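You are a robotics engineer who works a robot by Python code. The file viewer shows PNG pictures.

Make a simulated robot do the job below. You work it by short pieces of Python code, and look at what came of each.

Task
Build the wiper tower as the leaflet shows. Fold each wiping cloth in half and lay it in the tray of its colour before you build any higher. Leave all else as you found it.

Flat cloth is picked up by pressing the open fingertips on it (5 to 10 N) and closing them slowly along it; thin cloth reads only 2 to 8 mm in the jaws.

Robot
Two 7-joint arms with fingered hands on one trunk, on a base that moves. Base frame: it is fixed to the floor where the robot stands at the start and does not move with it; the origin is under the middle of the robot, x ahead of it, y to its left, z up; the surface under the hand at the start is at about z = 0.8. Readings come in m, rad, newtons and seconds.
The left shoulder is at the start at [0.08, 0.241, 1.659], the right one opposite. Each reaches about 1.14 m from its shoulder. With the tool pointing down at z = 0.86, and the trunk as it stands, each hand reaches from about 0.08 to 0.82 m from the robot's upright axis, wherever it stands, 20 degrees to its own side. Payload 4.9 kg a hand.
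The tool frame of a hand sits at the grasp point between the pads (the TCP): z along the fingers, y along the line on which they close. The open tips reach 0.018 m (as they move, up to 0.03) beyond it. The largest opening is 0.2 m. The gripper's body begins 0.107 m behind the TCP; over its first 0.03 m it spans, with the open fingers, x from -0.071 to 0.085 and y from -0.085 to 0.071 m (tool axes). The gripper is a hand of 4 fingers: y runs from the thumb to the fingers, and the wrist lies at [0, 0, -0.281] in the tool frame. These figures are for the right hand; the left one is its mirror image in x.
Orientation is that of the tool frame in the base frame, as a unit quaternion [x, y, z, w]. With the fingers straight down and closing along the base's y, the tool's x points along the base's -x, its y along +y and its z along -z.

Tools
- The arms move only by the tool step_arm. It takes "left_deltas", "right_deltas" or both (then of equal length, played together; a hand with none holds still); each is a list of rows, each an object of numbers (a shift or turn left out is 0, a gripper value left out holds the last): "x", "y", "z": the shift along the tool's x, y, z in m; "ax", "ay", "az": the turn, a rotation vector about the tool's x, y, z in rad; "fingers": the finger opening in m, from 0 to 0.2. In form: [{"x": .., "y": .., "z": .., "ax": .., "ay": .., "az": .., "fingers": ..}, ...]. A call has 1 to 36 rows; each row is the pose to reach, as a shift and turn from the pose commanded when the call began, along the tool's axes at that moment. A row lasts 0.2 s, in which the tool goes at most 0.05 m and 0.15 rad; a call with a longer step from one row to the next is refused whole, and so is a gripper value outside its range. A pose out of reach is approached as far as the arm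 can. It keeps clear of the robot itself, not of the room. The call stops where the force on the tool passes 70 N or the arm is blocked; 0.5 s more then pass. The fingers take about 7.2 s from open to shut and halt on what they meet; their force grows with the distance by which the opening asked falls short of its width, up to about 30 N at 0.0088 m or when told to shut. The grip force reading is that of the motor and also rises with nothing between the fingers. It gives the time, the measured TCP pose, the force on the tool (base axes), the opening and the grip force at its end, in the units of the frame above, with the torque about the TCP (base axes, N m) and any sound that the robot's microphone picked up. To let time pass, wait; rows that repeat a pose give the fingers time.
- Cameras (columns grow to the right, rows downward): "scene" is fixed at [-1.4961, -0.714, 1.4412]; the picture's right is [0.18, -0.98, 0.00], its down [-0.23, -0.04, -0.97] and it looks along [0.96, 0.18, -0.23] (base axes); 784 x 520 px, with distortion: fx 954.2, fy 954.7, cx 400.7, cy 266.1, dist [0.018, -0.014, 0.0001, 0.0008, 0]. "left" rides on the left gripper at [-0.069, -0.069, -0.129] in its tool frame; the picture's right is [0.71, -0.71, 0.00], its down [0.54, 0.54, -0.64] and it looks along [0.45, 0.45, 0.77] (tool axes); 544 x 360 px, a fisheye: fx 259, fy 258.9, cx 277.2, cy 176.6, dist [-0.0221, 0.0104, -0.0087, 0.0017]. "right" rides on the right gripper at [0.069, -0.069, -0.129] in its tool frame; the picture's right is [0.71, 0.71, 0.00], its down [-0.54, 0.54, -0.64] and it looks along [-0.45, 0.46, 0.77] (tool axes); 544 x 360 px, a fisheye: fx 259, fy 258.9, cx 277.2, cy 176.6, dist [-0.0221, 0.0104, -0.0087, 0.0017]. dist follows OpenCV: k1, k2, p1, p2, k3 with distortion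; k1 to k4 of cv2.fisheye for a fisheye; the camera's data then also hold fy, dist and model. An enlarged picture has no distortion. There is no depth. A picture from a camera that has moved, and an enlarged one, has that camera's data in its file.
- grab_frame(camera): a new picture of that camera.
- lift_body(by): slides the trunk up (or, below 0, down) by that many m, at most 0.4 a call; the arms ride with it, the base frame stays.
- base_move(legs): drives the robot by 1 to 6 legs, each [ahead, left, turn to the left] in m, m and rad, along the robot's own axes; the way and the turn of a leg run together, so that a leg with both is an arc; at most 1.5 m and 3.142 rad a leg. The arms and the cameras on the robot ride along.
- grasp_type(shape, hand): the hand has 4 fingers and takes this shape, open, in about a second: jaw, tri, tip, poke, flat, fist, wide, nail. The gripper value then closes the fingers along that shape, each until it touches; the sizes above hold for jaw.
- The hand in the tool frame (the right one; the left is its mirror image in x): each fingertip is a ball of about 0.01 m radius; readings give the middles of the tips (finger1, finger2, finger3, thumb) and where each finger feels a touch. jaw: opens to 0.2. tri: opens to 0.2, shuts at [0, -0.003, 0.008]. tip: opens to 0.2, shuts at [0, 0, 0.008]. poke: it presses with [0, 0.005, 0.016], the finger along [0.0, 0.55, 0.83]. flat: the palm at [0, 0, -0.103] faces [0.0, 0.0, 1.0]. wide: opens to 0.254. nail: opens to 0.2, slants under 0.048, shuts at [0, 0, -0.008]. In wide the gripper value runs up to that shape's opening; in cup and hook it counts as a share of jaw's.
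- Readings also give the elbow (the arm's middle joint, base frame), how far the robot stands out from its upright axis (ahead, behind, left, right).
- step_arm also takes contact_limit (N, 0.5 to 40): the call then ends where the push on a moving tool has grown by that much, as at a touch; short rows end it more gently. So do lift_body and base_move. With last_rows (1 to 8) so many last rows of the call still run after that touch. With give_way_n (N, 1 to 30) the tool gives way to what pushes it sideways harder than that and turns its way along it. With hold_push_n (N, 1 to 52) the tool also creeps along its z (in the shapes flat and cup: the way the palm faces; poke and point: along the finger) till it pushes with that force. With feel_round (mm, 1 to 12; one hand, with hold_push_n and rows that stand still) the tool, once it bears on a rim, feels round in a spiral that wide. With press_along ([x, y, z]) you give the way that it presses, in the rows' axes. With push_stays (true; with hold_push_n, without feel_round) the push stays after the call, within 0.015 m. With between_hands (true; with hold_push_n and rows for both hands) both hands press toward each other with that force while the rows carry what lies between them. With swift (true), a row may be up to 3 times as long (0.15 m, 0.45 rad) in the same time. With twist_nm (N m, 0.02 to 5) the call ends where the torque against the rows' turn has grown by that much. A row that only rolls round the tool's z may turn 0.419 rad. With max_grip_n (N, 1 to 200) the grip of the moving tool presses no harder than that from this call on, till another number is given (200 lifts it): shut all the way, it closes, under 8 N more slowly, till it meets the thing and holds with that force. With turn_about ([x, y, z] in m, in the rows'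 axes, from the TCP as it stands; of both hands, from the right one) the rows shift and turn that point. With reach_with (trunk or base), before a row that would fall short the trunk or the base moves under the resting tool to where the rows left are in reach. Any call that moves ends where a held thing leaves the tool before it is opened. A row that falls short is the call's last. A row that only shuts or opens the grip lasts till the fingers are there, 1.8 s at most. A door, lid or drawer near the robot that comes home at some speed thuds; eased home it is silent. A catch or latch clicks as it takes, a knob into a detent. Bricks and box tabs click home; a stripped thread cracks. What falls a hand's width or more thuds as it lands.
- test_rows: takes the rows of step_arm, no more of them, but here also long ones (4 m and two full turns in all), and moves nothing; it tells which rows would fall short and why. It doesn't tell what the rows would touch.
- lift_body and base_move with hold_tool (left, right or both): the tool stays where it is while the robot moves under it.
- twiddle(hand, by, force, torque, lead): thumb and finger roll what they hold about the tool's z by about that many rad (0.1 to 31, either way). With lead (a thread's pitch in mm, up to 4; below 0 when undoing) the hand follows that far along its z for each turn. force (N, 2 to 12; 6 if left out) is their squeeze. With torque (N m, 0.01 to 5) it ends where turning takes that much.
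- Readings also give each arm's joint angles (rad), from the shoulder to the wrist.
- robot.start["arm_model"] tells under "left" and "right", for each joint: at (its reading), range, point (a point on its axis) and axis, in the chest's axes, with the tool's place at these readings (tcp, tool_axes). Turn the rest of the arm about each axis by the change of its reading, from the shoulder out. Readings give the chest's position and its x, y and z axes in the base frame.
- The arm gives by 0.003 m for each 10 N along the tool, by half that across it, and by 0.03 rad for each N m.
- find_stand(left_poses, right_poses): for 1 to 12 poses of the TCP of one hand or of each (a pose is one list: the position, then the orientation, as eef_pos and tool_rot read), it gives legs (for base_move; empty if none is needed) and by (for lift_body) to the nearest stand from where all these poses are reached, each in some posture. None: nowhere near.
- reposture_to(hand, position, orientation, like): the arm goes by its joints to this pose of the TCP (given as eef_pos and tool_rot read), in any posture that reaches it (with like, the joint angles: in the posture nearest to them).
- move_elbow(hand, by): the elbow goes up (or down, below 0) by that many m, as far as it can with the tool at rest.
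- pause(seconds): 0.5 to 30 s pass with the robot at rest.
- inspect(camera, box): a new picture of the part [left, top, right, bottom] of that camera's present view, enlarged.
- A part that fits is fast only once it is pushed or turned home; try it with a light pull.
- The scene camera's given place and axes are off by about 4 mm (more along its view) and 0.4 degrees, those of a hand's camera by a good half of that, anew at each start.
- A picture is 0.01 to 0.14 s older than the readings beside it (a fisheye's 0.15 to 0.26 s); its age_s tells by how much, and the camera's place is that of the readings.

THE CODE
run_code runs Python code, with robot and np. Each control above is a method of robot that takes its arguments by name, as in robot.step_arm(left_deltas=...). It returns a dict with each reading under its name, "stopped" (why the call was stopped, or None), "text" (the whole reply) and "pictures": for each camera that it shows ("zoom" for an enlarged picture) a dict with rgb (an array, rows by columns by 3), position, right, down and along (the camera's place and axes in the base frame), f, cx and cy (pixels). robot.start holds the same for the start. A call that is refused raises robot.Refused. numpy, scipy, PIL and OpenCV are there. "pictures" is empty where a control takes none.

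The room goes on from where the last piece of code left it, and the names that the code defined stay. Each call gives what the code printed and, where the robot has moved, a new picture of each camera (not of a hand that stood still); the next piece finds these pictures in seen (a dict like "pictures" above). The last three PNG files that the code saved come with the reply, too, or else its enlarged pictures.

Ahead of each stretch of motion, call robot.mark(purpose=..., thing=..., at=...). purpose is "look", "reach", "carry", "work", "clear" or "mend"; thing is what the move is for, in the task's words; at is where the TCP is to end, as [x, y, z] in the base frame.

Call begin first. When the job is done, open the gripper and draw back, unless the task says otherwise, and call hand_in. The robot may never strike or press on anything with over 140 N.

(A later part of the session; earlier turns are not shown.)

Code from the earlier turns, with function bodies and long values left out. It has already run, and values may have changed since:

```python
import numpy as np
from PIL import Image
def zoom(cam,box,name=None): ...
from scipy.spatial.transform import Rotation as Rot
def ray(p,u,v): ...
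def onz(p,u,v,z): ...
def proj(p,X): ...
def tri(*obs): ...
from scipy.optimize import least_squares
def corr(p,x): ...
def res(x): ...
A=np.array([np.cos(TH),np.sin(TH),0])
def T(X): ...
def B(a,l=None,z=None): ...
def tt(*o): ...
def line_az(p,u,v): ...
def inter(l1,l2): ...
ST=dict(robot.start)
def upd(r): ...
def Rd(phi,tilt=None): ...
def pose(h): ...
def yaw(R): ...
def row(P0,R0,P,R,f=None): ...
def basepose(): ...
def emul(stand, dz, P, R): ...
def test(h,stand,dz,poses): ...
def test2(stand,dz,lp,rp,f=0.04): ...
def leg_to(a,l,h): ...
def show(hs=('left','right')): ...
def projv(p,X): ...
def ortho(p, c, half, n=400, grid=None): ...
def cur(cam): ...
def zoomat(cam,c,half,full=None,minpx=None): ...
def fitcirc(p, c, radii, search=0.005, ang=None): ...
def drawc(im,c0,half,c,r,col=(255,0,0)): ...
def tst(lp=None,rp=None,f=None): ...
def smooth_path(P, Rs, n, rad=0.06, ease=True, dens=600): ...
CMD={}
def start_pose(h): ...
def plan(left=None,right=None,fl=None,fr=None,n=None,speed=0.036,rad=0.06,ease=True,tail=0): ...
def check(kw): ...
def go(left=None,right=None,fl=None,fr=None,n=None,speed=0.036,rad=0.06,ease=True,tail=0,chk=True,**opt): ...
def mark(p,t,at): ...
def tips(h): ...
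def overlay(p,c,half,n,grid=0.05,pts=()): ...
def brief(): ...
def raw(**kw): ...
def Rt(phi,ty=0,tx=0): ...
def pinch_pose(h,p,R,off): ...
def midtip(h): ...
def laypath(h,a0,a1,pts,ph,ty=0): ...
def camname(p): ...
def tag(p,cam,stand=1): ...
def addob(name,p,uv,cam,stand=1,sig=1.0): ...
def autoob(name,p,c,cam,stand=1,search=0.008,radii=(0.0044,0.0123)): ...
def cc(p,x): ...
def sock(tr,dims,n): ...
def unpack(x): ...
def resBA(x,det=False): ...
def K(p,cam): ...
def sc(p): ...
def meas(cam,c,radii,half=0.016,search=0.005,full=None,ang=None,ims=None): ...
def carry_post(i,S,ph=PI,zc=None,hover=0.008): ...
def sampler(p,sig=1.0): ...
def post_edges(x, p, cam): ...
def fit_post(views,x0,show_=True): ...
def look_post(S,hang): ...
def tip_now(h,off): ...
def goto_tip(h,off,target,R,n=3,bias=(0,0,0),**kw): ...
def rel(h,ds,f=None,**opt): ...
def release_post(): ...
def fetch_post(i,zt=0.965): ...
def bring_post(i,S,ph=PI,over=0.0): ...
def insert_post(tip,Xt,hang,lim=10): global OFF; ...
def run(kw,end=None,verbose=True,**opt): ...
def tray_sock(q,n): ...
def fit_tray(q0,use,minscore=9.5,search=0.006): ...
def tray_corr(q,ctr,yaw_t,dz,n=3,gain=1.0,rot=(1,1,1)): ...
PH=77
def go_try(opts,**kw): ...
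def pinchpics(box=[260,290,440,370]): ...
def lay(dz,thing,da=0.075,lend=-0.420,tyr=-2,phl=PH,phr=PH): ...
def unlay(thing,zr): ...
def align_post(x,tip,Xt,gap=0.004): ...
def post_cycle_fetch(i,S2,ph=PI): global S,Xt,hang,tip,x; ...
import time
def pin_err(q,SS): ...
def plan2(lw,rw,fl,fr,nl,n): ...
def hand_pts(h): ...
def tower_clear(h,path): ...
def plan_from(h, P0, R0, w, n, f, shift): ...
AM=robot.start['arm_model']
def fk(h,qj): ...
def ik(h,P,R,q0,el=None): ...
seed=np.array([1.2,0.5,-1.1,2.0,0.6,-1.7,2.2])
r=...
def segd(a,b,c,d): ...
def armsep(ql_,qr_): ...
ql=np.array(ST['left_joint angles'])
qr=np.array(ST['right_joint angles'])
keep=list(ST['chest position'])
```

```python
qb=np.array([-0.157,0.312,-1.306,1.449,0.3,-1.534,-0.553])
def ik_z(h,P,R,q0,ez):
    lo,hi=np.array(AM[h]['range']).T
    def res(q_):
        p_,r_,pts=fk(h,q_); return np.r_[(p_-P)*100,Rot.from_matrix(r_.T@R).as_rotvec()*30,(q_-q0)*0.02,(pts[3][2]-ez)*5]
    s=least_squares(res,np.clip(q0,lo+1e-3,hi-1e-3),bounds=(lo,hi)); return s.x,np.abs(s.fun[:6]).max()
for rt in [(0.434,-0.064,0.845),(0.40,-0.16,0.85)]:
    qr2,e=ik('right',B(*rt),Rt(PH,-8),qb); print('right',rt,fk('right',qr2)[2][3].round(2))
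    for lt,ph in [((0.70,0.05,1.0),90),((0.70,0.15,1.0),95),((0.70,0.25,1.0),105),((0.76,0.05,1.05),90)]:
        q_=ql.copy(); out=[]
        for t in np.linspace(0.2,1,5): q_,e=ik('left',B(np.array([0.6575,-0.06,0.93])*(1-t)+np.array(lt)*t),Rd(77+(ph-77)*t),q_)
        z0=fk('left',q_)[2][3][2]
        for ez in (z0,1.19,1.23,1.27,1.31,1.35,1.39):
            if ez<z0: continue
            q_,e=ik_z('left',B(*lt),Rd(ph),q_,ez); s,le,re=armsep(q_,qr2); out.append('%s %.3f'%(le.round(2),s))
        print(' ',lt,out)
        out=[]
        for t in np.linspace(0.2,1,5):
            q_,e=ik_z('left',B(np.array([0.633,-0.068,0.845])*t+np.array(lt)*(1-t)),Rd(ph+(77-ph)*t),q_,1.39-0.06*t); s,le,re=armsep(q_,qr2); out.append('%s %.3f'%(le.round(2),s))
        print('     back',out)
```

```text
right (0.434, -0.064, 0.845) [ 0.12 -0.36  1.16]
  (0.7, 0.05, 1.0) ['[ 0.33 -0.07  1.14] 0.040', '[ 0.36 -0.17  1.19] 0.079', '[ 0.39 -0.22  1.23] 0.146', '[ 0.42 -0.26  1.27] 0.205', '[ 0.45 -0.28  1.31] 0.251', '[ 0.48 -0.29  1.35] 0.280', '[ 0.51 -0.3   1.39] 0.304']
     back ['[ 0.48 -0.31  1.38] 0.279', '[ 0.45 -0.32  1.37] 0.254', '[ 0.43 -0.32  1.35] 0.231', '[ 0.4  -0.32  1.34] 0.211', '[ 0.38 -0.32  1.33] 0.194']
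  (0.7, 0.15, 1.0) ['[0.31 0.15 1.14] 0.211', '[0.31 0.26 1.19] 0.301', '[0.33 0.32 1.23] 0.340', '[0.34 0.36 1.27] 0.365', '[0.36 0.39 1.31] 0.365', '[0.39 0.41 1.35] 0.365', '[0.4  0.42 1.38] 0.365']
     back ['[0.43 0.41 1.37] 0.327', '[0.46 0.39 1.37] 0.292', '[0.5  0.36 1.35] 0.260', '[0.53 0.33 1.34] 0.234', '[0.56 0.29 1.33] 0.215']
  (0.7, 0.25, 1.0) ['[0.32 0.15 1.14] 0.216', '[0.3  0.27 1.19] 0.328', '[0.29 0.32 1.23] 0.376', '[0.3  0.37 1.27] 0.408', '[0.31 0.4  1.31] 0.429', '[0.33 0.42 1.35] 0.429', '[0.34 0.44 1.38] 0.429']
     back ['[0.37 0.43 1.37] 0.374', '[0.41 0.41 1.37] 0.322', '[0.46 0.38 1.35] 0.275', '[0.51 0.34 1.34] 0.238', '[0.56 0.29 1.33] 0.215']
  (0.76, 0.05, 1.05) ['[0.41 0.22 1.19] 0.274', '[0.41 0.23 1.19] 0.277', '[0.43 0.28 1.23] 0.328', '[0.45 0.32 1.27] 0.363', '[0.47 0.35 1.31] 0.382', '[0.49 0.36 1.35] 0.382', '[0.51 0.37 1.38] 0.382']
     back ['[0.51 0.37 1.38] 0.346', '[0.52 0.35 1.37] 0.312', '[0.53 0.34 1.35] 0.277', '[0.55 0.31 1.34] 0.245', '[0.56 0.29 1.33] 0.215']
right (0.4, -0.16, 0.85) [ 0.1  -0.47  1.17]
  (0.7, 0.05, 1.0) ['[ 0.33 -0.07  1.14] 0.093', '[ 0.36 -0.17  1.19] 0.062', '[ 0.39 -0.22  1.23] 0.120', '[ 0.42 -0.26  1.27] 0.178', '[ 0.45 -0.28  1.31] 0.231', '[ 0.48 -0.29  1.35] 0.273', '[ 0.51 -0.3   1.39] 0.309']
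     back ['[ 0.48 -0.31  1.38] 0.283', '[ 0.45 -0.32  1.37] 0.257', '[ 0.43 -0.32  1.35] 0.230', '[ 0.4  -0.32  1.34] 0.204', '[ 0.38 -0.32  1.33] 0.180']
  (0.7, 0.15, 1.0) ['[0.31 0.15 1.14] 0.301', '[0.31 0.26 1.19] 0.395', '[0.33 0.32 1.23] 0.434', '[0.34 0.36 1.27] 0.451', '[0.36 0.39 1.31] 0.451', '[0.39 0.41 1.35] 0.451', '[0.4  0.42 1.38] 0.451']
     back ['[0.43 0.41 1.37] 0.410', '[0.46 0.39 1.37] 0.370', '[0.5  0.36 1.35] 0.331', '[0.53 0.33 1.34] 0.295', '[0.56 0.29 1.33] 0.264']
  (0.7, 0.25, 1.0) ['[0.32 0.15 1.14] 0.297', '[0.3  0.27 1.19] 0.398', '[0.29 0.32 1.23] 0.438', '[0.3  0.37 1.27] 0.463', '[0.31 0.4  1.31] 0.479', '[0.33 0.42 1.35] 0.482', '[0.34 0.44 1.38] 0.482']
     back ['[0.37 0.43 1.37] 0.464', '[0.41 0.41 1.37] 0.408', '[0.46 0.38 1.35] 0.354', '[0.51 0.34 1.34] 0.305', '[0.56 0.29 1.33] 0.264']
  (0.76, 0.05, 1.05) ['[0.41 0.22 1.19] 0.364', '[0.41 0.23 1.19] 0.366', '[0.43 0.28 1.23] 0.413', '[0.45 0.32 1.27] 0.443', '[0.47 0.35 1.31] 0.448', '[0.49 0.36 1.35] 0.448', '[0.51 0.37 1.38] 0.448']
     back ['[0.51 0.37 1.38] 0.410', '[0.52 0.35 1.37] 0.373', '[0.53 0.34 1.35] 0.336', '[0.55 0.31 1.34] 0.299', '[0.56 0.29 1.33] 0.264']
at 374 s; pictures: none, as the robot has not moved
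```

```python
lo,hi=np.array(AM['left']['range']).T
def ik_j(h,P,R,q0,j,val):
    lo,hi=np.array(AM[h]['range']).T
    def res(q_):
        p_,r_,pts=fk(h,q_); return np.r_[(p_-P)*100,Rot.from_matrix(r_.T@R).as_rotvec()*30,(q_-q0)*0.01,(q_[j]-val)*1]
    s=least_squares(res,np.clip(q0,lo+1e-3,hi-1e-3),bounds=(lo,hi)); return s.x,np.abs(s.fun[:6]).max()
seed=np.array([1.2,0.4,-1.0,1.9,0.4,-1.7,2.1])
res_=[]
for lt in [(0.66,-0.05,0.95),(0.70,-0.03,0.95),(0.72,0.05,0.98),(0.68,0.1,0.98),(0.75,-0.03,0.95)]:
  for j1 in (0.4,0.8,1.2,1.6):
    q_,e=ik_j('left',B(*lt),Rd(PH),seed,0,j1)
    if e>0.05: continue
    tr=[ql+(q_-ql)*t for t in np.linspace(0,1,13)]; F=[fk('left',t) for t in tr]; X=np.array([T(f[0]) for f in F])
    sep=min(armsep(t,qr)[0] for t in tr[1:])
    print(lt,q_.round(2),'elbow',F[-1][2][3].round(2),'box',X.min(0).round(2),X.max(0).round(2),'sep %.3f'%sep,'tower %.3f'%tower_clear('left',[(f[0],f[1]) for f in F]))
print('lay')
q_=seed
for fa,l,z,tl in [(0,-0.068,0.82,0),(0,-0.068,0.95,0),(0.3,-0.1,1.12,0),(1,-0.25,1.135,0),(1,-0.3,1.115,3),(1,-0.35,1.065,10),(1,-0.42,1.02,20)]:
    Q=Rot.from_rotvec(np.radians(tl)*A).as_matrix()
    q_,e=ik_j('left',B(0.633+0.072*fa,l,z),Q@Rd(PH),q_,1,0.85); qr2,e2=ik('right',B(0.432+0.072*fa,l,z+0.005),Q@Rt(PH,-3),qr)
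    print(l,z,q_.round(2),round(e,3),armsep(q_,qr2))
```

```text
(0.66, -0.05, 0.95) [ 0.4  -0.11  0.06  2.04  0.   -1.92  1.58] elbow [0.27 0.04 1.13] box [ 0.66 -0.07  0.93] [ 0.74 -0.03  1.  ] sep 0.103 tower 0.130
(0.66, -0.05, 0.95) [ 0.8  -0.12 -0.31  2.04 -0.04 -1.92  1.52] elbow [0.26 0.02 1.13] box [ 0.66 -0.07  0.93] [ 0.75 -0.02  1.  ] sep 0.103 tower 0.130
(0.66, -0.05, 0.95) [ 1.2  -0.15 -0.66  2.04 -0.1  -1.92  1.45] elbow [ 0.26 -0.    1.13] box [ 0.66 -0.07  0.93] [0.75 0.01 1.  ] sep 0.102 tower 0.130
(0.66, -0.05, 0.95) [ 1.6  -0.23 -0.98  2.04 -0.21 -1.9   1.33] elbow [ 0.26 -0.05  1.14] box [ 0.65 -0.06  0.93] [0.75 0.06 1.  ] sep 0.085 tower 0.130
(0.7, -0.03, 0.95) [ 0.4  -0.04  0.13  1.96  0.   -1.92  1.51] elbow [0.3  0.04 1.13] box [ 0.66 -0.08  0.93] [ 0.75 -0.03  0.99] sep 0.101 tower 0.128
(0.7, -0.03, 0.95) [ 0.8  -0.04 -0.26  1.96 -0.01 -1.92  1.49] elbow [0.3  0.03 1.13] box [ 0.66 -0.08  0.93] [ 0.75 -0.02  0.99] sep 0.100 tower 0.128
(0.7, -0.03, 0.95) [ 1.2  -0.05 -0.65  1.96 -0.03 -1.92  1.47] elbow [0.3  0.02 1.13] box [ 0.66 -0.08  0.93] [ 0.76 -0.01  1.  ] sep 0.099 tower 0.128
(0.7, -0.03, 0.95) [ 1.6  -0.07 -1.02  1.96 -0.07 -1.92  1.43] elbow [0.3  0.01 1.13] box [ 0.66 -0.07  0.93] [0.76 0.01 1.  ] sep 0.099 tower 0.130
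(0.72, 0.05, 0.98) [ 0.4   0.02  0.32  1.98 -0.01 -1.99  1.31] elbow [0.33 0.04 1.13] box [ 0.66 -0.06  0.93] [0.75 0.05 0.99] sep 0.102 tower 0.130
(0.72, 0.05, 0.98) [ 0.8   0.02 -0.08  1.98 -0.   -1.99  1.32] elbow [0.33 0.04 1.13] box [ 0.66 -0.07  0.93] [0.76 0.05 1.  ] sep 0.100 tower 0.130
(0.72, 0.05, 0.98) [ 1.2   0.02 -0.49  1.98  0.01 -1.99  1.32] elbow [0.33 0.04 1.13] box [ 0.66 -0.07  0.93] [0.76 0.05 1.01] sep 0.098 tower 0.130
(0.72, 0.05, 0.98) [ 1.6   0.03 -0.9   1.98  0.02 -1.99  1.34] elbow [0.33 0.05 1.13] box [ 0.66 -0.07  0.93] [0.77 0.05 1.02] sep 0.096 tower 0.130
(0.68, 0.1, 0.98) [ 0.4  -0.07  0.42  2.06  0.03 -2.    1.22] elbow [0.29 0.05 1.13] box [ 0.66 -0.06  0.93] [0.74 0.1  1.  ] sep 0.106 tower 0.130
(0.68, 0.1, 0.98) [ 0.8  -0.06  0.04  2.06  0.   -2.    1.19] elbow [0.29 0.04 1.13] box [ 0.66 -0.06  0.93] [0.75 0.1  1.01] sep 0.105 tower 0.130
(0.68, 0.1, 0.98) [ 1.2  -0.06 -0.34  2.06 -0.03 -2.    1.16] elbow [0.29 0.03 1.13] box [ 0.66 -0.06  0.93] [0.75 0.1  1.01] sep 0.104 tower 0.130
(0.68, 0.1, 0.98) [ 1.6  -0.08 -0.72  2.06 -0.06 -2.    1.12] elbow [0.3  0.02 1.13] box [ 0.66 -0.06  0.93] [0.76 0.11 1.01] sep 0.103 tower 0.130
(0.75, -0.03, 0.95) [ 0.4   0.07  0.16  1.84 -0.02 -1.91  1.47] elbow [0.35 0.02 1.13] box [ 0.66 -0.09  0.93] [ 0.76 -0.03  0.97] sep 0.093 tower 0.119
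(0.75, -0.03, 0.95) [ 0.8   0.07 -0.27  1.84  0.02 -1.91  1.51] elbow [0.35 0.03 1.13] box [ 0.66 -0.1   0.93] [ 0.77 -0.03  0.98] sep 0.091 tower 0.112
(0.75, -0.03, 0.95) [ 1.2   0.09 -0.7   1.84  0.06 -1.91  1.55] elbow [0.35 0.05 1.13] box [ 0.66 -0.11  0.93] [ 0.78 -0.03  1.  ] sep 0.087 tower 0.104
(0.75, -0.03, 0.95) [ 1.6   0.16 -1.17  1.84  0.15 -1.9   1.64] elbow [0.36 0.08 1.14] box [ 0.66 -0.14  0.93] [ 0.81 -0.03  1.03] sep 0.078 tower 0.084
lay
-0.068 0.82 [ 0.4  -0.19  0.    1.79 -0.   -1.6   1.63] 0.022 (np.float64(0.05889071978554411), array([0.2366, 0.0496, 1.1295]), array([ 0.2427, -0.4196,  1.2299]))
-0.068 0.95 [ 0.4  -0.16  0.    2.08 -0.   -1.92  1.63] 0.021 (np.float64(0.0581239259165731), array([0.248 , 0.0463, 1.1285]), array([ 0.2662, -0.4502,  1.2591]))
-0.1 1.12 [ 1.87 -0.52 -1.33  2.36 -0.61 -2.01  1.11] 3.471 (np.float64(0.04027445258996032), array([ 0.2338, -0.1746,  1.1837]), array([ 0.3115, -0.4831,  1.3245]))
-0.25 1.135 [ 1.87 -0.61 -1.58  2.2  -0.71 -1.88  1.35] 5.682 (np.float64(0.013369832561073604), array([ 0.2178, -0.2164,  1.2118]), array([ 0.2628, -0.5861,  1.3468]))
-0.3 1.115 [ 1.87 -0.75 -1.58  2.08 -0.87 -1.75  1.36] 5.65 (np.float64(0.016630725672607836), array([ 0.1995, -0.2607,  1.2511]), array([ 0.2202, -0.6206,  1.3377]))
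-0.35 1.065 [ 1.87 -0.8  -1.58  1.89 -0.99 -1.62  1.47] 5.832 (np.float64(0.04183295163873646), array([ 0.1939, -0.2743,  1.2656]), array([ 0.1596, -0.6447,  1.3141]))
-0.42 1.02 [ 1.87 -0.87 -1.58  1.66 -1.18 -1.49  1.64] 7.364 (np.float64(0.07633221557928906), array([ 0.1862, -0.2928,  1.2878]), array([ 0.0979, -0.649 ,  1.2844]))
at 374 s; pictures: none, as the robot has not moved
```

```python
def ik_jj(h,P,R,q0,j,val,w=3):
    lo,hi=np.array(AM[h]['range']).T
    def res(q_):
        p_,r_,pts=fk(h,q_); return np.r_[(p_-P)*100,Rot.from_matrix(r_.T@R).as_rotvec()*30,(q_-q0)*0.01,(q_[j]-val)*w]
    s=least_squares(res,np.clip(q0,lo+1e-3,hi-1e-3),bounds=(lo,hi)); return s.x,np.abs(s.fun[:6]).max()
qr3,e=ik('right',B(0.39,-0.17,0.87),Rt(PH,-8),qr); print('right low',armsep(ql,qr3))
seed=np.array([1.6,0.5,-1.5,1.9,0.5,-1.7,2.1])
for lt in [(0.72,-0.03,0.95),(0.76,0.0,0.95),(0.76,0.06,0.95),(0.72,0.06,0.95),(0.68,-0.05,0.93)]:
  for j2 in (0.25,0.4,0.6):
    q_,e=ik_jj('left',B(*lt),Rd(PH),seed,1,j2)
    if e>0.05: print(lt,j2,'no'); continue
    tr=[ql+(q_-ql)*t for t in np.linspace(0,1,13)]; F=[fk('left',t) for t in tr]; X=np.array([T(f[0]) for f in F])
    sep=min(armsep(t,qr3)[0] for t in tr)
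    print(lt,q_.round(2),'elbow',F[-1][2][3].round(2),'box',X.min(0).round(2),X.max(0).round(2),'sep %.3f'%sep,'tower %.3f'%tower_clear('left',[(f[0],f[1]) for f in F]))
print('lay')
q_=np.array([1.6,1.0,-2.1,2.0,0.85,-1.45,2.65]); qr2=qr3
for fa,l,z,tl in [(0,-0.068,0.82,0),(0,-0.068,0.95,0),(0.3,-0.1,1.12,0),(1,-0.25,1.135,0),(1,-0.3,1.115,3),(1,-0.35,1.065,10),(1,-0.42,1.02,20)]:
    Q=Rot.from_rotvec(np.radians(tl)*A).as_matrix()
    q_,e=ik_jj('left',B(0.633+0.072*fa,l,z),Q@Rd(PH),q_,1,0.95,0.3); qr2,e2=ik('right',B(0.432+0.072*fa,l,z+0.005),Q@Rt(PH,-3),qr2)
    s,le,re=armsep(q_,qr2); print(l,z,q_.round(2),round(e,3),round(s,3),le.round(2),re.round(2))
```

```text
right low (np.float64(0.13584305875877317), array([ 0.2508, -0.0148,  1.1315]), array([ 0.1947, -0.5332,  1.2429]))
(0.72, -0.03, 0.95) 0.25 no
(0.72, -0.03, 0.95) 0.4 no
(0.72, -0.03, 0.95) [ 1.85  0.6  -1.8   1.91  0.59 -1.73  2.13] elbow [0.41 0.25 1.2 ] box [ 0.66 -0.32  0.93] [ 0.89 -0.03  1.23] sep 0.052 tower 0.013
(0.76, 0.0, 0.95) [ 1.74  0.25 -1.31  1.82  0.25 -1.88  1.68] elbow [0.37 0.12 1.15] box [ 0.66 -0.16  0.93] [ 0.84 -0.    1.06] sep 0.098 tower 0.064
(0.76, 0.0, 0.95) [ 1.81  0.4  -1.51  1.82  0.41 -1.82  1.84] elbow [0.39 0.18 1.16] box [ 0.66 -0.23  0.93] [ 0.88 -0.    1.12] sep 0.079 tower 0.024
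(0.76, 0.0, 0.95) [ 1.8   0.6  -1.68  1.82  0.6  -1.72  2.03] elbow [0.42 0.24 1.2 ] box [ 0.66 -0.32  0.93] [ 0.91 -0.    1.21] sep 0.052 tower -0.001
(0.76, 0.06, 0.95) [ 1.87  0.25 -1.31  1.82  0.25 -1.88  1.55] elbow [0.36 0.13 1.14] box [ 0.66 -0.14  0.93] [0.85 0.06 1.06] sep 0.102 tower 0.084
(0.76, 0.06, 0.95) 0.4 no
(0.76, 0.06, 0.95) 0.6 no
(0.72, 0.06, 0.95) 0.25 no
(0.72, 0.06, 0.95) 0.4 no
(0.72, 0.06, 0.95) 0.6 no
(0.68, -0.05, 0.93) 0.25 no
(0.68, -0.05, 0.93) 0.4 no
(0.68, -0.05, 0.93) [ 1.87  0.67 -1.97  1.95  0.61 -1.64  2.28] elbow [0.41 0.27 1.22] box [ 0.66 -0.37  0.93] [ 0.88 -0.05  1.27] sep 0.043 tower 0.002
lay
-0.068 0.82 [ 1.56  0.95 -2.29  1.79  0.72 -1.16  2.69] 0.0 0.207 [0.53 0.28 1.29] [ 0.25 -0.42  1.24]
-0.068 0.95 [ 1.7   0.95 -2.13  2.08  0.76 -1.48  2.64] 0.0 0.202 [0.49 0.32 1.3 ] [ 0.28 -0.45  1.27]
-0.1 1.12 [ 1.57  0.95 -1.74  2.28  0.98 -1.85  2.71] 0.0 0.204 [0.54 0.29 1.31] [ 0.32 -0.49  1.33]
-0.25 1.135 [ 1.1   0.95 -1.5   1.99  1.01 -1.86  2.81] 0.0 0.207 [0.63 0.15 1.32] [ 0.27 -0.59  1.36]
-0.3 1.115 [ 0.94  0.95 -1.48  1.86  0.98 -1.87  2.85] 0.0 0.207 [0.64 0.09 1.32] [ 0.22 -0.63  1.35]
-0.35 1.065 [ 0.73  0.95 -1.47  1.62  0.94 -1.86  2.85] 0.0 0.207 [0.65 0.01 1.32] [ 0.16 -0.65  1.32]
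-0.42 1.02 [ 0.38  0.95 -1.34  1.19  0.86 -1.88  2.78] 0.0 0.207 [ 0.62 -0.11  1.32] [ 0.1  -0.66  1.3 ]
at 374 s; pictures: none, as the robot has not moved
```

```python
def simlin(qa,qb_,qr_):
    tr=[qa+(qb_-qa)*t for t in np.linspace(0,1,17)]; F=[fk('left',t) for t in tr]; X=np.array([T(f[0]) for f in F])
    d=X[-1]-X[0]; s=np.clip((X-X[0])@d/max(d@d,1e-9),0,1); dev=np.linalg.norm(X-X[0]-s[:,None]*d,axis=1).max()
    return 'box %s %s dev %.2f sep %.3f tower %.3f'%(X.min(0).round(2),X.max(0).round(2),dev,min(armsep(t,qr_)[0] for t in tr),tower_clear('left',[(f[0],f[1]) for f in F]))
qh,e=ik_jj('left',B(0.645,-0.06,0.91),Rd(PH),np.array([1.6,0.95,-2.2,2.0,0.75,-1.4,2.65]),1,0.92); print(qh.round(2),e)
for lt in [(0.70,0.0,0.97),(0.72,0.05,0.97),(0.70,0.08,0.97),(0.74,0.06,0.95)]:
    for j1 in (1.3,1.6,1.8):
        q1,e=ik_jj('left',B(*lt),Rd(PH),np.array([j1,0.02,0.7-j1,1.97,0,-1.95,1.35]),0,j1)
        print(lt,q1.round(2),round(e,3)); print('    1:',simlin(ql,q1,qr3)); print('    2:',simlin(q1,qh,qr3))
```

```text
[ 1.71  0.92 -2.16  1.98  0.73 -1.41  2.58] 4.0378234484317017e-07
(0.7, 0.0, 0.97) [ 1.3  -0.04 -0.68  2.   -0.03 -1.97  1.4 ] 0.0
    1: box [ 0.66 -0.07  0.93] [0.76 0.01 1.01] dev 0.08 sep 0.129 tower 0.130
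    2: box [ 0.64 -0.17  0.91] [0.82 0.   1.06] dev 0.21 sep 0.182 tower 0.064
(0.7, 0.0, 0.97) [ 1.6  -0.06 -0.96  2.   -0.05 -1.97  1.38] 0.0
    1: box [ 0.66 -0.07  0.93] [0.76 0.02 1.01] dev 0.08 sep 0.129 tower 0.130
    2: box [ 0.64 -0.14  0.91] [0.8  0.   1.03] dev 0.16 sep 0.174 tower 0.080
(0.7, 0.0, 0.97) [ 1.8  -0.08 -1.14  2.   -0.08 -1.97  1.34] 0.0
    1: box [ 0.66 -0.07  0.93] [0.76 0.03 1.01] dev 0.07 sep 0.130 tower 0.130
    2: box [ 0.64 -0.12  0.91] [0.78 0.   1.01] dev 0.13 sep 0.164 tower 0.090
(0.72, 0.05, 0.97) [ 1.3   0.01 -0.59  1.96  0.   -1.97  1.32] 0.0
    1: box [ 0.66 -0.07  0.93] [0.77 0.05 1.01] dev 0.09 sep 0.128 tower 0.130
    2: box [ 0.64 -0.15  0.91] [0.84 0.05 1.06] dev 0.23 sep 0.203 tower 0.079
(0.72, 0.05, 0.97) [ 1.6   0.01 -0.89  1.96  0.01 -1.97  1.33] 0.0
    1: box [ 0.66 -0.07  0.93] [0.77 0.05 1.01] dev 0.10 sep 0.126 tower 0.129
    2: box [ 0.64 -0.12  0.91] [0.82 0.05 1.03] dev 0.18 sep 0.205 tower 0.093
(0.72, 0.05, 0.97) [ 1.8   0.02 -1.1   1.96  0.02 -1.97  1.33] 0.0
    1: box [ 0.66 -0.07  0.93] [0.78 0.05 1.01] dev 0.10 sep 0.125 tower 0.129
    2: box [ 0.64 -0.1   0.91] [0.8  0.05 1.01] dev 0.14 sep 0.207 tower 0.105
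(0.7, 0.08, 0.97) [ 1.3  -0.03 -0.5   2.   -0.02 -1.97  1.22] 0.0
    1: box [ 0.66 -0.06  0.93] [0.76 0.08 1.  ] dev 0.09 sep 0.131 tower 0.130
    2: box [ 0.64 -0.15  0.91] [0.85 0.08 1.08] dev 0.25 sep 0.199 tower 0.078
(0.7, 0.08, 0.97) [ 1.6  -0.04 -0.79  2.   -0.04 -1.97  1.21] 0.0
    1: box [ 0.66 -0.06  0.93] [0.76 0.09 1.01] dev 0.10 sep 0.131 tower 0.130
    2: box [ 0.64 -0.12  0.91] [0.82 0.08 1.05] dev 0.21 sep 0.193 tower 0.092
(0.7, 0.08, 0.97) [ 1.8  -0.06 -0.98  2.   -0.05 -1.97  1.19] 0.0
    1: box [ 0.66 -0.06  0.93] [0.77 0.09 1.01] dev 0.10 sep 0.131 tower 0.130
    2: box [ 0.64 -0.11  0.91] [0.81 0.08 1.03] dev 0.17 sep 0.187 tower 0.103
(0.74, 0.06, 0.95) [ 1.3   0.05 -0.58  1.87  0.03 -1.91  1.32] 0.0
    1: box [ 0.66 -0.07  0.93] [0.78 0.06 0.99] dev 0.10 sep 0.125 tower 0.128
    2: box [ 0.64 -0.14  0.91] [0.85 0.06 1.05] dev 0.23 sep 0.212 tower 0.083
(0.74, 0.06, 0.95) [ 1.6   0.06 -0.9   1.87  0.05 -1.91  1.35] 0.0
    1: box [ 0.66 -0.08  0.93] [0.79 0.06 1.  ] dev 0.11 sep 0.122 tower 0.126
    2: box [ 0.64 -0.11  0.91] [0.83 0.06 1.02] dev 0.17 sep 0.222 tower 0.100
(0.74, 0.06, 0.95) [ 1.8   0.09 -1.12  1.87  0.08 -1.91  1.38] 0.0
    1: box [ 0.66 -0.09  0.93] [0.8  0.06 1.01] dev 0.13 sep 0.119 tower 0.121
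    2: box [ 0.64 -0.09  0.91] [0.8  0.06 0.99] dev 0.13 sep 0.233 tower 0.108
at 374 s; pictures: none, as the robot has not moved
```

```python
import inspect as _ins
show()
p=robot.grab_frame(camera='scene')
from PIL import Image
Image.fromarray(p['pictures']['scene']['rgb']).save('/tmp/s0.png')
```

```text
t 373.6 stopped: stopped in row 6 (left hand): the arm was blocked (arm near the other arm); the commanded pose is now the measured one base [  0.061  -0.101 -39.491]
left [ 0.6575 -0.0607  0.9287] yaw 77.3 z [ 0.0005 -0.0019 -1.    ] F [-1.2  0.7  0.1] Tq [-0.27 -0.31  0.14] gap 0.0619 grip 0.1
right [ 0.3926 -0.147   0.969 ] yaw 73.4 z [ 0.1272 -0.05   -0.9906] F [ 0.2  0.1 -0.6] Tq [-0.09 -0.03 -0.05] gap 0.06 grip 0.1
at 374 s; pictures: s0.png
```

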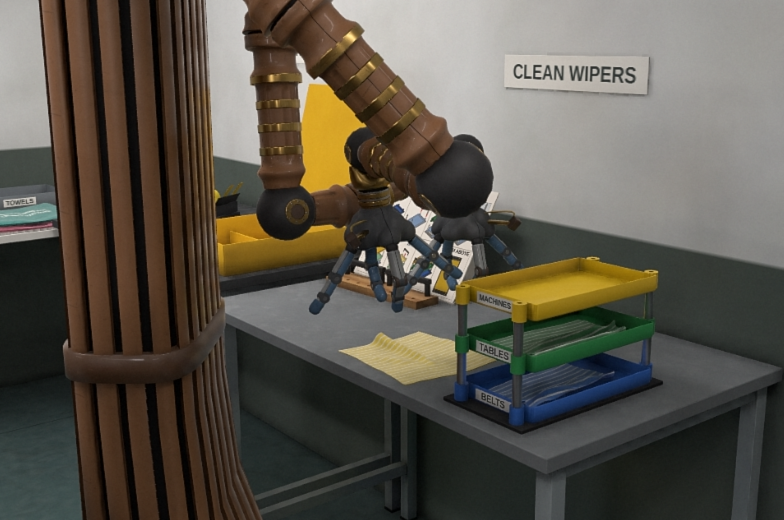

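```python
ql=np.array(ST['left_joints'] if 'left_joints' in ST else [0]*7); print([k for k in ST if 'joint' in k])
print(ql)
mark('reach','yellow wiping cloth',(0.39,-0.17,0.87))
r=go(right=[((0.39,-0.17,0.87),Rt(77,-8))],fr=0.058)
show()
```

```text
['left_joint angles', 'right_joint angles', "left joints allow a turn about the tool's z of", "right joints allow a turn about the tool's z of"]
[0 0 0 0 0 0 0]
stops so far: 2
t 375.9 stopped: None base [  0.061  -0.101 -39.491]
right [ 0.3903 -0.1688  0.8703] yaw 76.8 z [ 0.133  -0.0307 -0.9906] F [ 0.4  0.2 -0.3] Tq [-0.08 -0.1   0.09] gap 0.0572 grip 0.0
t 375.9 stopped: None base [  0.061  -0.101 -39.491]
left [ 0.6578 -0.0602  0.9285] yaw 77.3 z [ 0.001  -0.0039 -1.    ] F [-1.1  0.9  0.5] Tq [-0.21 -0.28  0.15] gap 0.0619 grip 0.1
right [ 0.3903 -0.1688  0.8703] yaw 76.8 z [ 0.133  -0.0307 -0.9906] F [ 0.4  0.2 -0.3] Tq [-0.08 -0.1   0.09] gap 0.0572 grip 0.0
at 376 s; pictures: scene, right
```

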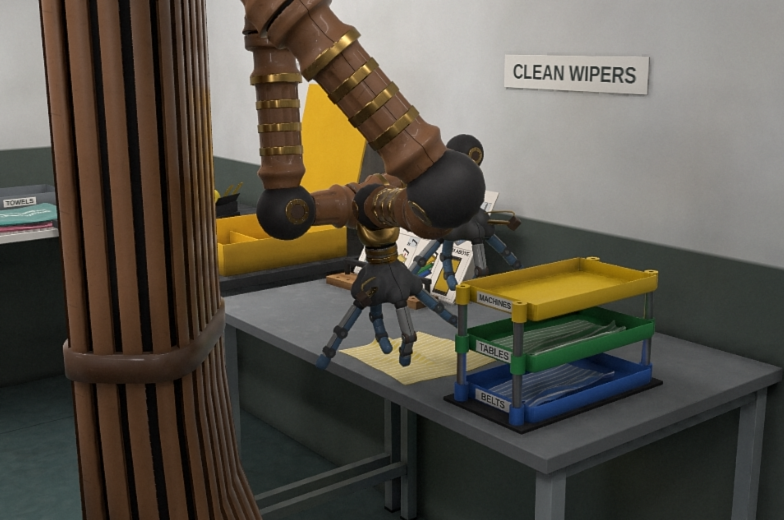

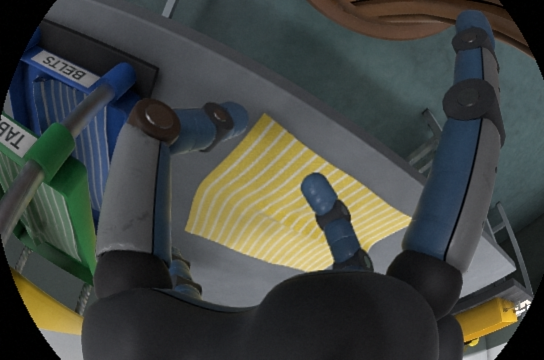

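```python
ql=np.array(ST['left_joint angles']); qr=np.array(ST['right_joint angles']); print(ql,qr)
qh_,e=ik('left',B(0.645,-0.06,0.91),Rd(77),np.array([1.71,0.92,-2.16,1.98,0.73,-1.41,2.58])); print(qh_.round(2),e)
print('direct',simlin(ql,qh_,qr))
for p_,like in [((0.72,0.05,0.97),[1.8,0.02,-1.1,1.96,0.02,-1.97,1.33]),((0.70,0.0,0.97),[1.8,-0.08,-1.14,2,-0.08,-1.97,1.34])]:
    qb,e=ik('left',B(*p_),Rd(77),np.array(like)); print(qb.round(2),e)
    print(simlin(ql,qb,qr)); print(simlin(qb,qh_,qr))
print(AM['left']['range'])
```

```text
[-1.85   0.185  2.407  2.002 -0.124 -1.857  1.436] [ 0.152  0.759 -2.046  1.799  0.525 -1.415 -0.082]
[ 1.71  0.92 -2.16  1.98  0.73 -1.41  2.58] 1.0278856041029249e-07
direct box [ 0.64 -0.5   0.91] [ 0.83 -0.06  1.4 ] dev 0.66 sep 0.029 tower -0.003
[ 1.8   0.02 -1.1   1.96  0.02 -1.97  1.34] 8.16558228011971e-08
box [ 0.66 -0.07  0.93] [0.78 0.05 1.01] dev 0.10 sep 0.120 tower 0.129
box [ 0.64 -0.1   0.91] [0.8  0.05 1.01] dev 0.14 sep 0.202 tower 0.105
[ 1.8  -0.08 -1.14  2.   -0.08 -1.97  1.35] 8.445825257243526e-08
box [ 0.66 -0.07  0.93] [0.76 0.03 1.01] dev 0.07 sep 0.125 tower 0.130
box [ 0.64 -0.12  0.91] [0.78 0.   1.01] dev 0.13 sep 0.159 tower 0.090
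[[-1.8675, 1.8675], [-1.15192, 2.16421], [-2.56563, 2.56563], [0.03491, 2.56563], [-2.86234, 2.86234], [-2.00713, 2.00713], [-3.00197, 3.00197]]
at 376 s; pictures: none, as the robot has not moved
```

```python
from scipy.spatial.transform import Rotation as Rot
mark('reach','yellow wiping cloth',(0.645,-0.06,0.91))
quat=lambda R:[float(x) for x in Rot.from_matrix(R).as_quat()]
try:
    r=upd(robot.reposture_to(hand='left',position=[float(x) for x in B(0.715,0.04,0.97)],orientation=quat(Rd(77)),like=[1.8,0.0,-1.11,1.97,0.0,-1.97,1.34]))
    CMD.pop('left',None)
    show(); print(ST['left_joint angles'])
except robot.Refused as e:
    print('refused',e)
```

```text
t 388.5 stopped: None base [  0.061  -0.101 -39.491]
left [0.7161 0.0411 0.9699] yaw 77.2 z [ 0.0024  0.0068 -1.    ] F [1.  0.2 0.2] Tq [-0.14  0.07  0.12] gap 0.0619 grip 0.0
right [ 0.3901 -0.1691  0.8706] yaw 76.7 z [ 0.133  -0.0309 -0.9906] F [ 0.2 -0.2 -0.5] Tq [ 0.01 -0.11  0.03] gap 0.0572 grip 0.1
[1.169, -0.003, -0.466, 1.974, -0.009, -1.967, 1.33]
at 388 s; pictures: scene, left
```

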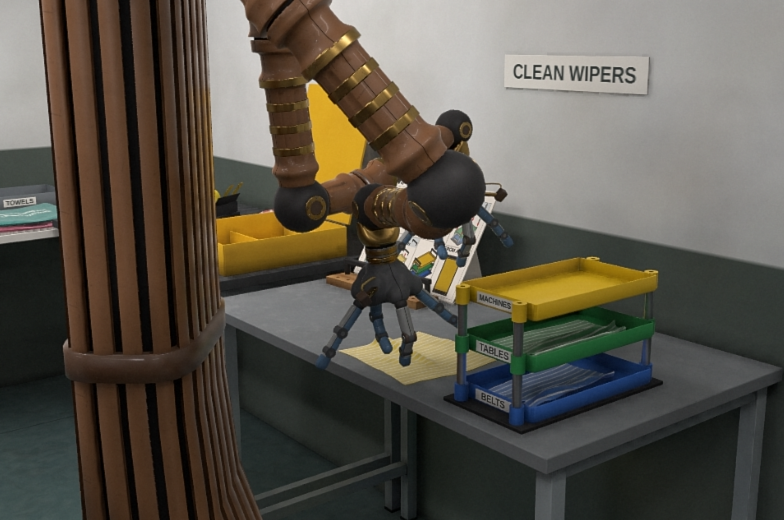

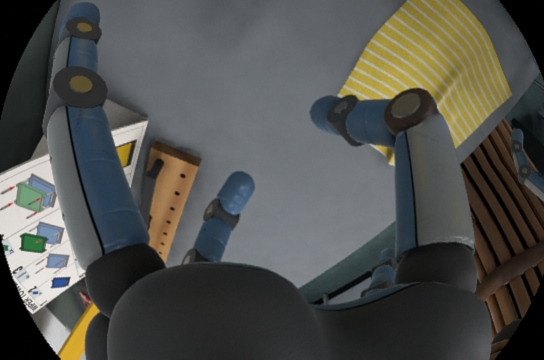

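```python
ql=np.array(ST['left_joint angles']); qr=np.array(ST['right_joint angles'])
print('direct',simlin(ql,qh_,qr))
# alternatives along the self-motion
for j2 in (0.6,0.75,0.92):
    for z in (0.88,0.91):
        q_,e=ik_jj('left',B(0.64,-0.063,z),Rd(77),qh_,1,j2)
        print(j2,z,q_.round(2),round(e,3),simlin(ql,q_,qr))
```

```text
direct box [ 0.65 -0.16  0.91] [0.85 0.05 1.08] dev 0.25 sep 0.194 tower 0.069
0.6 0.88 [ 1.87  0.71 -2.14  1.93  0.58 -1.51  2.39] 0.042 box [ 0.64 -0.12  0.88] [0.82 0.05 1.04] dev 0.20 sep 0.194 tower 0.090
0.6 0.91 [ 1.87  0.73 -2.11  1.99  0.6  -1.57  2.41] 0.051 box [ 0.64 -0.12  0.91] [0.82 0.05 1.05] dev 0.20 sep 0.194 tower 0.099
0.75 0.88 [ 1.84  0.75 -2.15  1.93  0.61 -1.48  2.43] 0.0 box [ 0.64 -0.13  0.88] [0.83 0.05 1.04] dev 0.21 sep 0.194 tower 0.084
0.75 0.91 [ 1.85  0.75 -2.12  1.99  0.62 -1.55  2.43] 0.0 box [ 0.64 -0.12  0.91] [0.83 0.05 1.06] dev 0.20 sep 0.194 tower 0.097
0.92 0.88 [ 1.68  0.92 -2.2   1.93  0.72 -1.34  2.61] 0.0 box [ 0.64 -0.18  0.88] [0.85 0.05 1.07] dev 0.26 sep 0.194 tower 0.049
0.92 0.91 [ 1.71  0.92 -2.16  1.99  0.73 -1.42  2.6 ] 0.0 box [ 0.64 -0.17  0.91] [0.85 0.05 1.08] dev 0.25 sep 0.194 tower 0.066
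at 388 s; pictures: none, as the robot has not moved
```

```python
for P in [(0.645,-0.06,0.89),(0.66,-0.03,0.90),(0.67,0.0,0.91),(0.65,0.0,0.90),(0.69,0.02,0.93)]:
  for j2 in (0.6,0.7,0.8):
    q_,e=ik_jj('left',B(*P),Rd(77),qh_,1,j2)
    print(P,j2,q_.round(2),round(e,3),simlin(ql,q_,qr))
```

```text
(0.645, -0.06, 0.89) 0.6 [ 1.87  0.72 -2.12  1.94  0.59 -1.53  2.38] 0.046 box [ 0.65 -0.12  0.89] [0.82 0.05 1.04] dev 0.19 sep 0.194 tower 0.096
(0.645, -0.06, 0.89) 0.7 [ 1.87  0.72 -2.12  1.94  0.6  -1.52  2.39] 0.008 box [ 0.65 -0.12  0.89] [0.83 0.05 1.04] dev 0.20 sep 0.194 tower 0.095
(0.645, -0.06, 0.89) 0.8 [ 1.8   0.8  -2.14  1.94  0.65 -1.46  2.47] 0.0 box [ 0.65 -0.14  0.89] [0.83 0.05 1.05] dev 0.22 sep 0.194 tower 0.082
(0.66, -0.03, 0.9) 0.6 [ 1.87  0.79 -2.1   1.94  0.66 -1.49  2.37] 0.076 box [ 0.66 -0.11  0.9 ] [0.84 0.05 1.06] dev 0.20 sep 0.194 tower 0.114
(0.66, -0.03, 0.9) 0.7 [ 1.87  0.8  -2.11  1.95  0.66 -1.49  2.37] 0.038 box [ 0.66 -0.11  0.9 ] [0.84 0.05 1.06] dev 0.20 sep 0.194 tower 0.114
(0.66, -0.03, 0.9) 0.8 [ 1.87  0.8  -2.11  1.95  0.66 -1.49  2.38] 0.0 box [ 0.66 -0.11  0.9 ] [0.84 0.05 1.06] dev 0.21 sep 0.194 tower 0.114
(0.67, 0.0, 0.91) 0.6 [ 1.87  0.88 -2.11  1.95  0.73 -1.45  2.37] 0.11 box [ 0.67 -0.1   0.91] [0.85 0.05 1.07] dev 0.22 sep 0.194 tower 0.129
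(0.67, 0.0, 0.91) 0.7 [ 1.87  0.88 -2.11  1.95  0.73 -1.44  2.37] 0.072 box [ 0.67 -0.1   0.91] [0.85 0.05 1.07] dev 0.22 sep 0.194 tower 0.129
(0.67, 0.0, 0.91) 0.8 [ 1.87  0.89 -2.11  1.95  0.73 -1.44  2.38] 0.034 box [ 0.67 -0.1   0.91] [0.85 0.05 1.07] dev 0.22 sep 0.194 tower 0.129
(0.65, 0.0, 0.9) 0.6 [ 1.87  0.92 -2.18  1.97  0.72 -1.4   2.43] 0.109 box [ 0.65 -0.11  0.9 ] [0.86 0.05 1.08] dev 0.23 sep 0.194 tower 0.118
(0.65, 0.0, 0.9) 0.7 [ 1.87  0.92 -2.18  1.97  0.72 -1.39  2.43] 0.075 box [ 0.65 -0.11  0.9 ] [0.86 0.05 1.08] dev 0.23 sep 0.194 tower 0.118
(0.65, 0.0, 0.9) 0.8 [ 1.87  0.92 -2.18  1.97  0.72 -1.39  2.43] 0.042 box [ 0.65 -0.11  0.9 ] [0.86 0.05 1.08] dev 0.23 sep 0.194 tower 0.118
(0.69, 0.02, 0.93) 0.6 [ 1.87  0.92 -2.05  1.95  0.78 -1.46  2.33] 0.136 box [ 0.69 -0.09  0.93] [0.86 0.05 1.08] dev 0.22 sep 0.194 tower 0.148
(0.69, 0.02, 0.93) 0.7 [ 1.87  0.92 -2.06  1.95  0.78 -1.46  2.34] 0.094 box [ 0.69 -0.09  0.93] [0.86 0.05 1.08] dev 0.22 sep 0.194 tower 0.148
(0.69, 0.02, 0.93) 0.8 [ 1.87  0.92 -2.06  1.95  0.79 -1.45  2.34] 0.053 box [ 0.69 -0.09  0.93] [0.86 0.05 1.08] dev 0.22 sep 0.194 tower 0.148
at 388 s; pictures: none, as the robot has not moved
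```

```python
q_,e=ik_jj('left',B(0.645,-0.062,0.89),Rd(77),qh_,1,0.73); print(q_.round(2),simlin(ql,q_,qr))
try:
    r=upd(robot.reposture_to(hand='left',position=[float(x) for x in B(0.645,-0.062,0.89)],orientation=quat(Rd(77)),like=[float(x) for x in q_]))
    CMD.pop('left',None)
    show(); print(ST['left_joint angles']); print(r['text'][:600])
except robot.Refused as e:
    print('refused',e)
```

```text
[ 1.85  0.73 -2.12  1.94  0.6  -1.52  2.4 ] box [ 0.65 -0.12  0.89] [0.83 0.05 1.04] dev 0.20 sep 0.194 tower 0.092
t 393.6 stopped: None base [  0.061  -0.101 -39.491]
left [ 0.6452 -0.0625  0.8904] yaw 77.1 z [ 0.0019  0.0005 -1.    ] F [-1.1 -0.3 -0.6] Tq [-0.08 -0.27  0.23] gap 0.0619 grip 0.1
right [ 0.3901 -0.1691  0.8706] yaw 76.7 z [ 0.133  -0.0309 -0.9906] F [ 0.3 -0.7 -0.2] Tq [ 0.12 -0.16  0.06] gap 0.0572 grip 0.0
[1.862, 0.735, -2.126, 1.944, 0.604, -1.511, 2.4]
clock: 393.6
left_eef_pos: [0.4454, -0.471, 0.8904]
left_tool_rot: [0.454, 0.891, 0.0, 0.001]
left_wrist_force: [-1.0, 0.5, -0.6]
left_torque: [-0.24, -0.15, 0.23]
left_finger_gap: 0.0619
left_grasp_force: 0.1
left_shape: tip
left_fingertips: [[-0.1462, -0.0003, -0.0141], [-0.0001, 0.0399, 0.0083], [0.1457, -0.0004, -0.0128], [0.0001, -0.0396, 0.008]]
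left_joint angles: [1.862, 0.735, -2.126, 1.944, 0.604, -1.511, 2.4]
left_elbow: [0.5, -0.062, 1.231]
right_eef_pos: [0.183, -0.3838, 0.8706]
right_tool_rot: [0.456, 0.887, -0.031, 0.061]
right_wrist_force: [-0.2, -0.7, -0.2]
right_torque: [-0.01
at 394 s; pictures: scene, left
```

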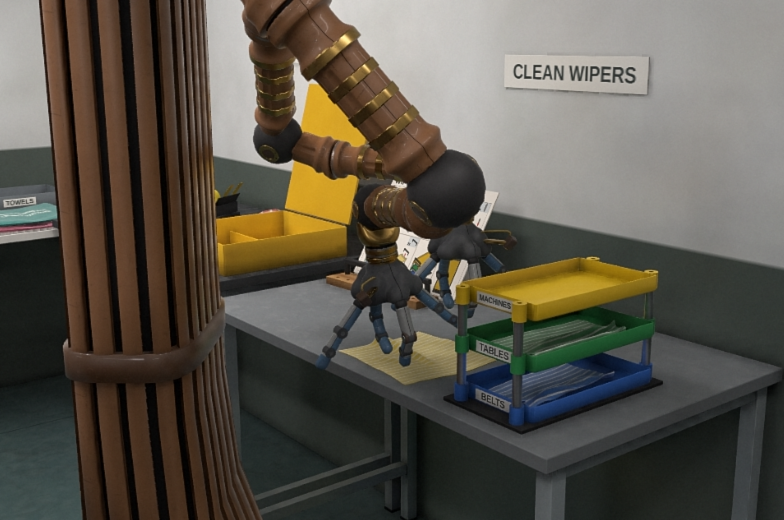

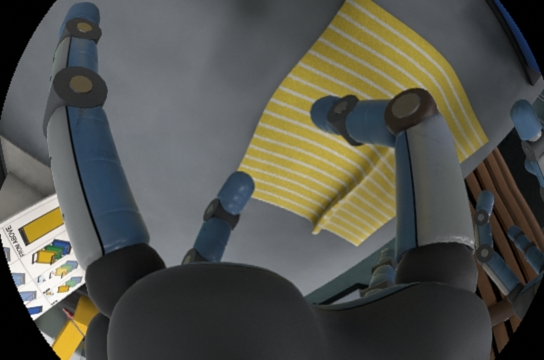

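```python
import time; time.sleep(0.6)
zl=zoom('left',[220,0,500,260]); zr=zoom('right',[170,90,430,290])
Image.fromarray(np.hstack([overlay(K(zl,'left'),(0.53,-0.06,0.80),0.16,640,0.025),overlay(K(zr,'right'),(0.53,-0.06,0.80),0.16,640,0.025)])).save('a.png')
```

```text
at 394 s; pictures: a.png
```

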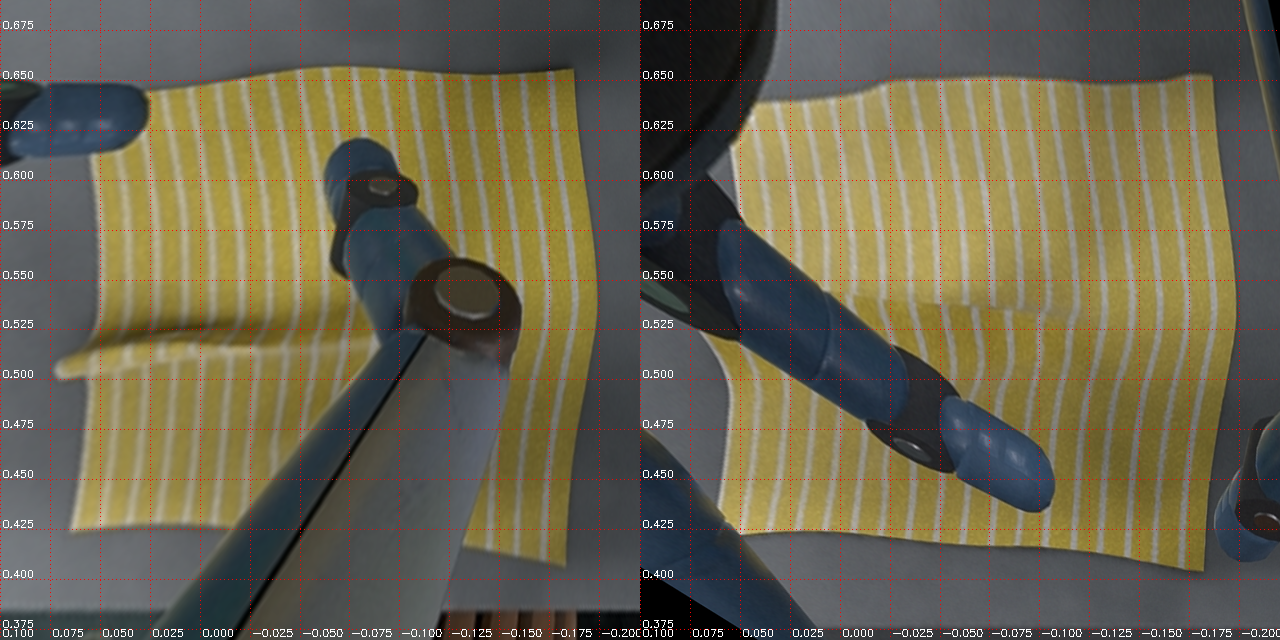

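```python
mark('reach','yellow wiping cloth',(0.633,-0.067,0.83))
r=go(left=[((0.633,-0.067,0.835),Rd(77))],right=[((0.425,-0.085,0.862),Rt(77,-8)),((0.435,-0.063,0.835),Rt(77,-8))],fl=0.058,fr=0.058,n=9)
print(ST['left_joint angles'],ST['right_joint angles'])
for h in('left','right'): print(h,[T(pose(h)[0]+pose(h)[1]@np.array(t)).round(4) for t in ST[h+'_fingertips']])
time.sleep(0.6)
zl=zoom('left',[170,0,480,280]); zr=zoom('right',[130,40,430,300])
Image.fromarray(np.hstack([overlay(K(zl,'left'),(0.53,-0.06,0.80),0.16,640,0.025,pts=[T(pose('left')[0]+pose('left')[1]@np.array(t)) for t in ST['left_fingertips']]),overlay(K(zr,'right'),(0.53,-0.06,0.80),0.16,640,0.025,pts=[T(pose('right')[0]+pose('right')[1]@np.array(t)) for t in ST['right_fingertips']])])).save('a.png')
```

```text
stops so far: 2
t 395.9 stopped: None base [  0.061  -0.101 -39.491]
left [ 0.6331 -0.0668  0.8348] yaw 77.1 z [ 0.0019  0.0005 -1.    ] F [ 0.6 -0.2  1.5] Tq [-0.05  0.05  0.12] gap 0.0562 grip 0.0
right [ 0.4357 -0.0618  0.8352] yaw 76.7 z [ 0.1311 -0.0314 -0.9909] F [-1.5 -0.7 -0.4] Tq [ 0.2  -0.52  0.  ] gap 0.0572 grip 0.1
[1.724, 0.831, -2.232, 1.836, 0.642, -1.307, 2.545] [-0.241, 0.679, -1.768, 1.485, 0.536, -1.365, -0.087]
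left [array([ 0.7755, -0.0999,  0.8492]), array([ 0.6415, -0.03  ,  0.8272]), array([ 0.4915, -0.0345,  0.8493]), array([ 0.6244, -0.1044,  0.8266])]
right [array([ 0.2938, -0.0275,  0.8279]), array([ 0.4455, -0.0237,  0.827 ]), array([ 0.5714, -0.0944,  0.8643]), array([ 0.4282, -0.1002,  0.8276])]
at 396 s; pictures: scene, right, left, a.png
```

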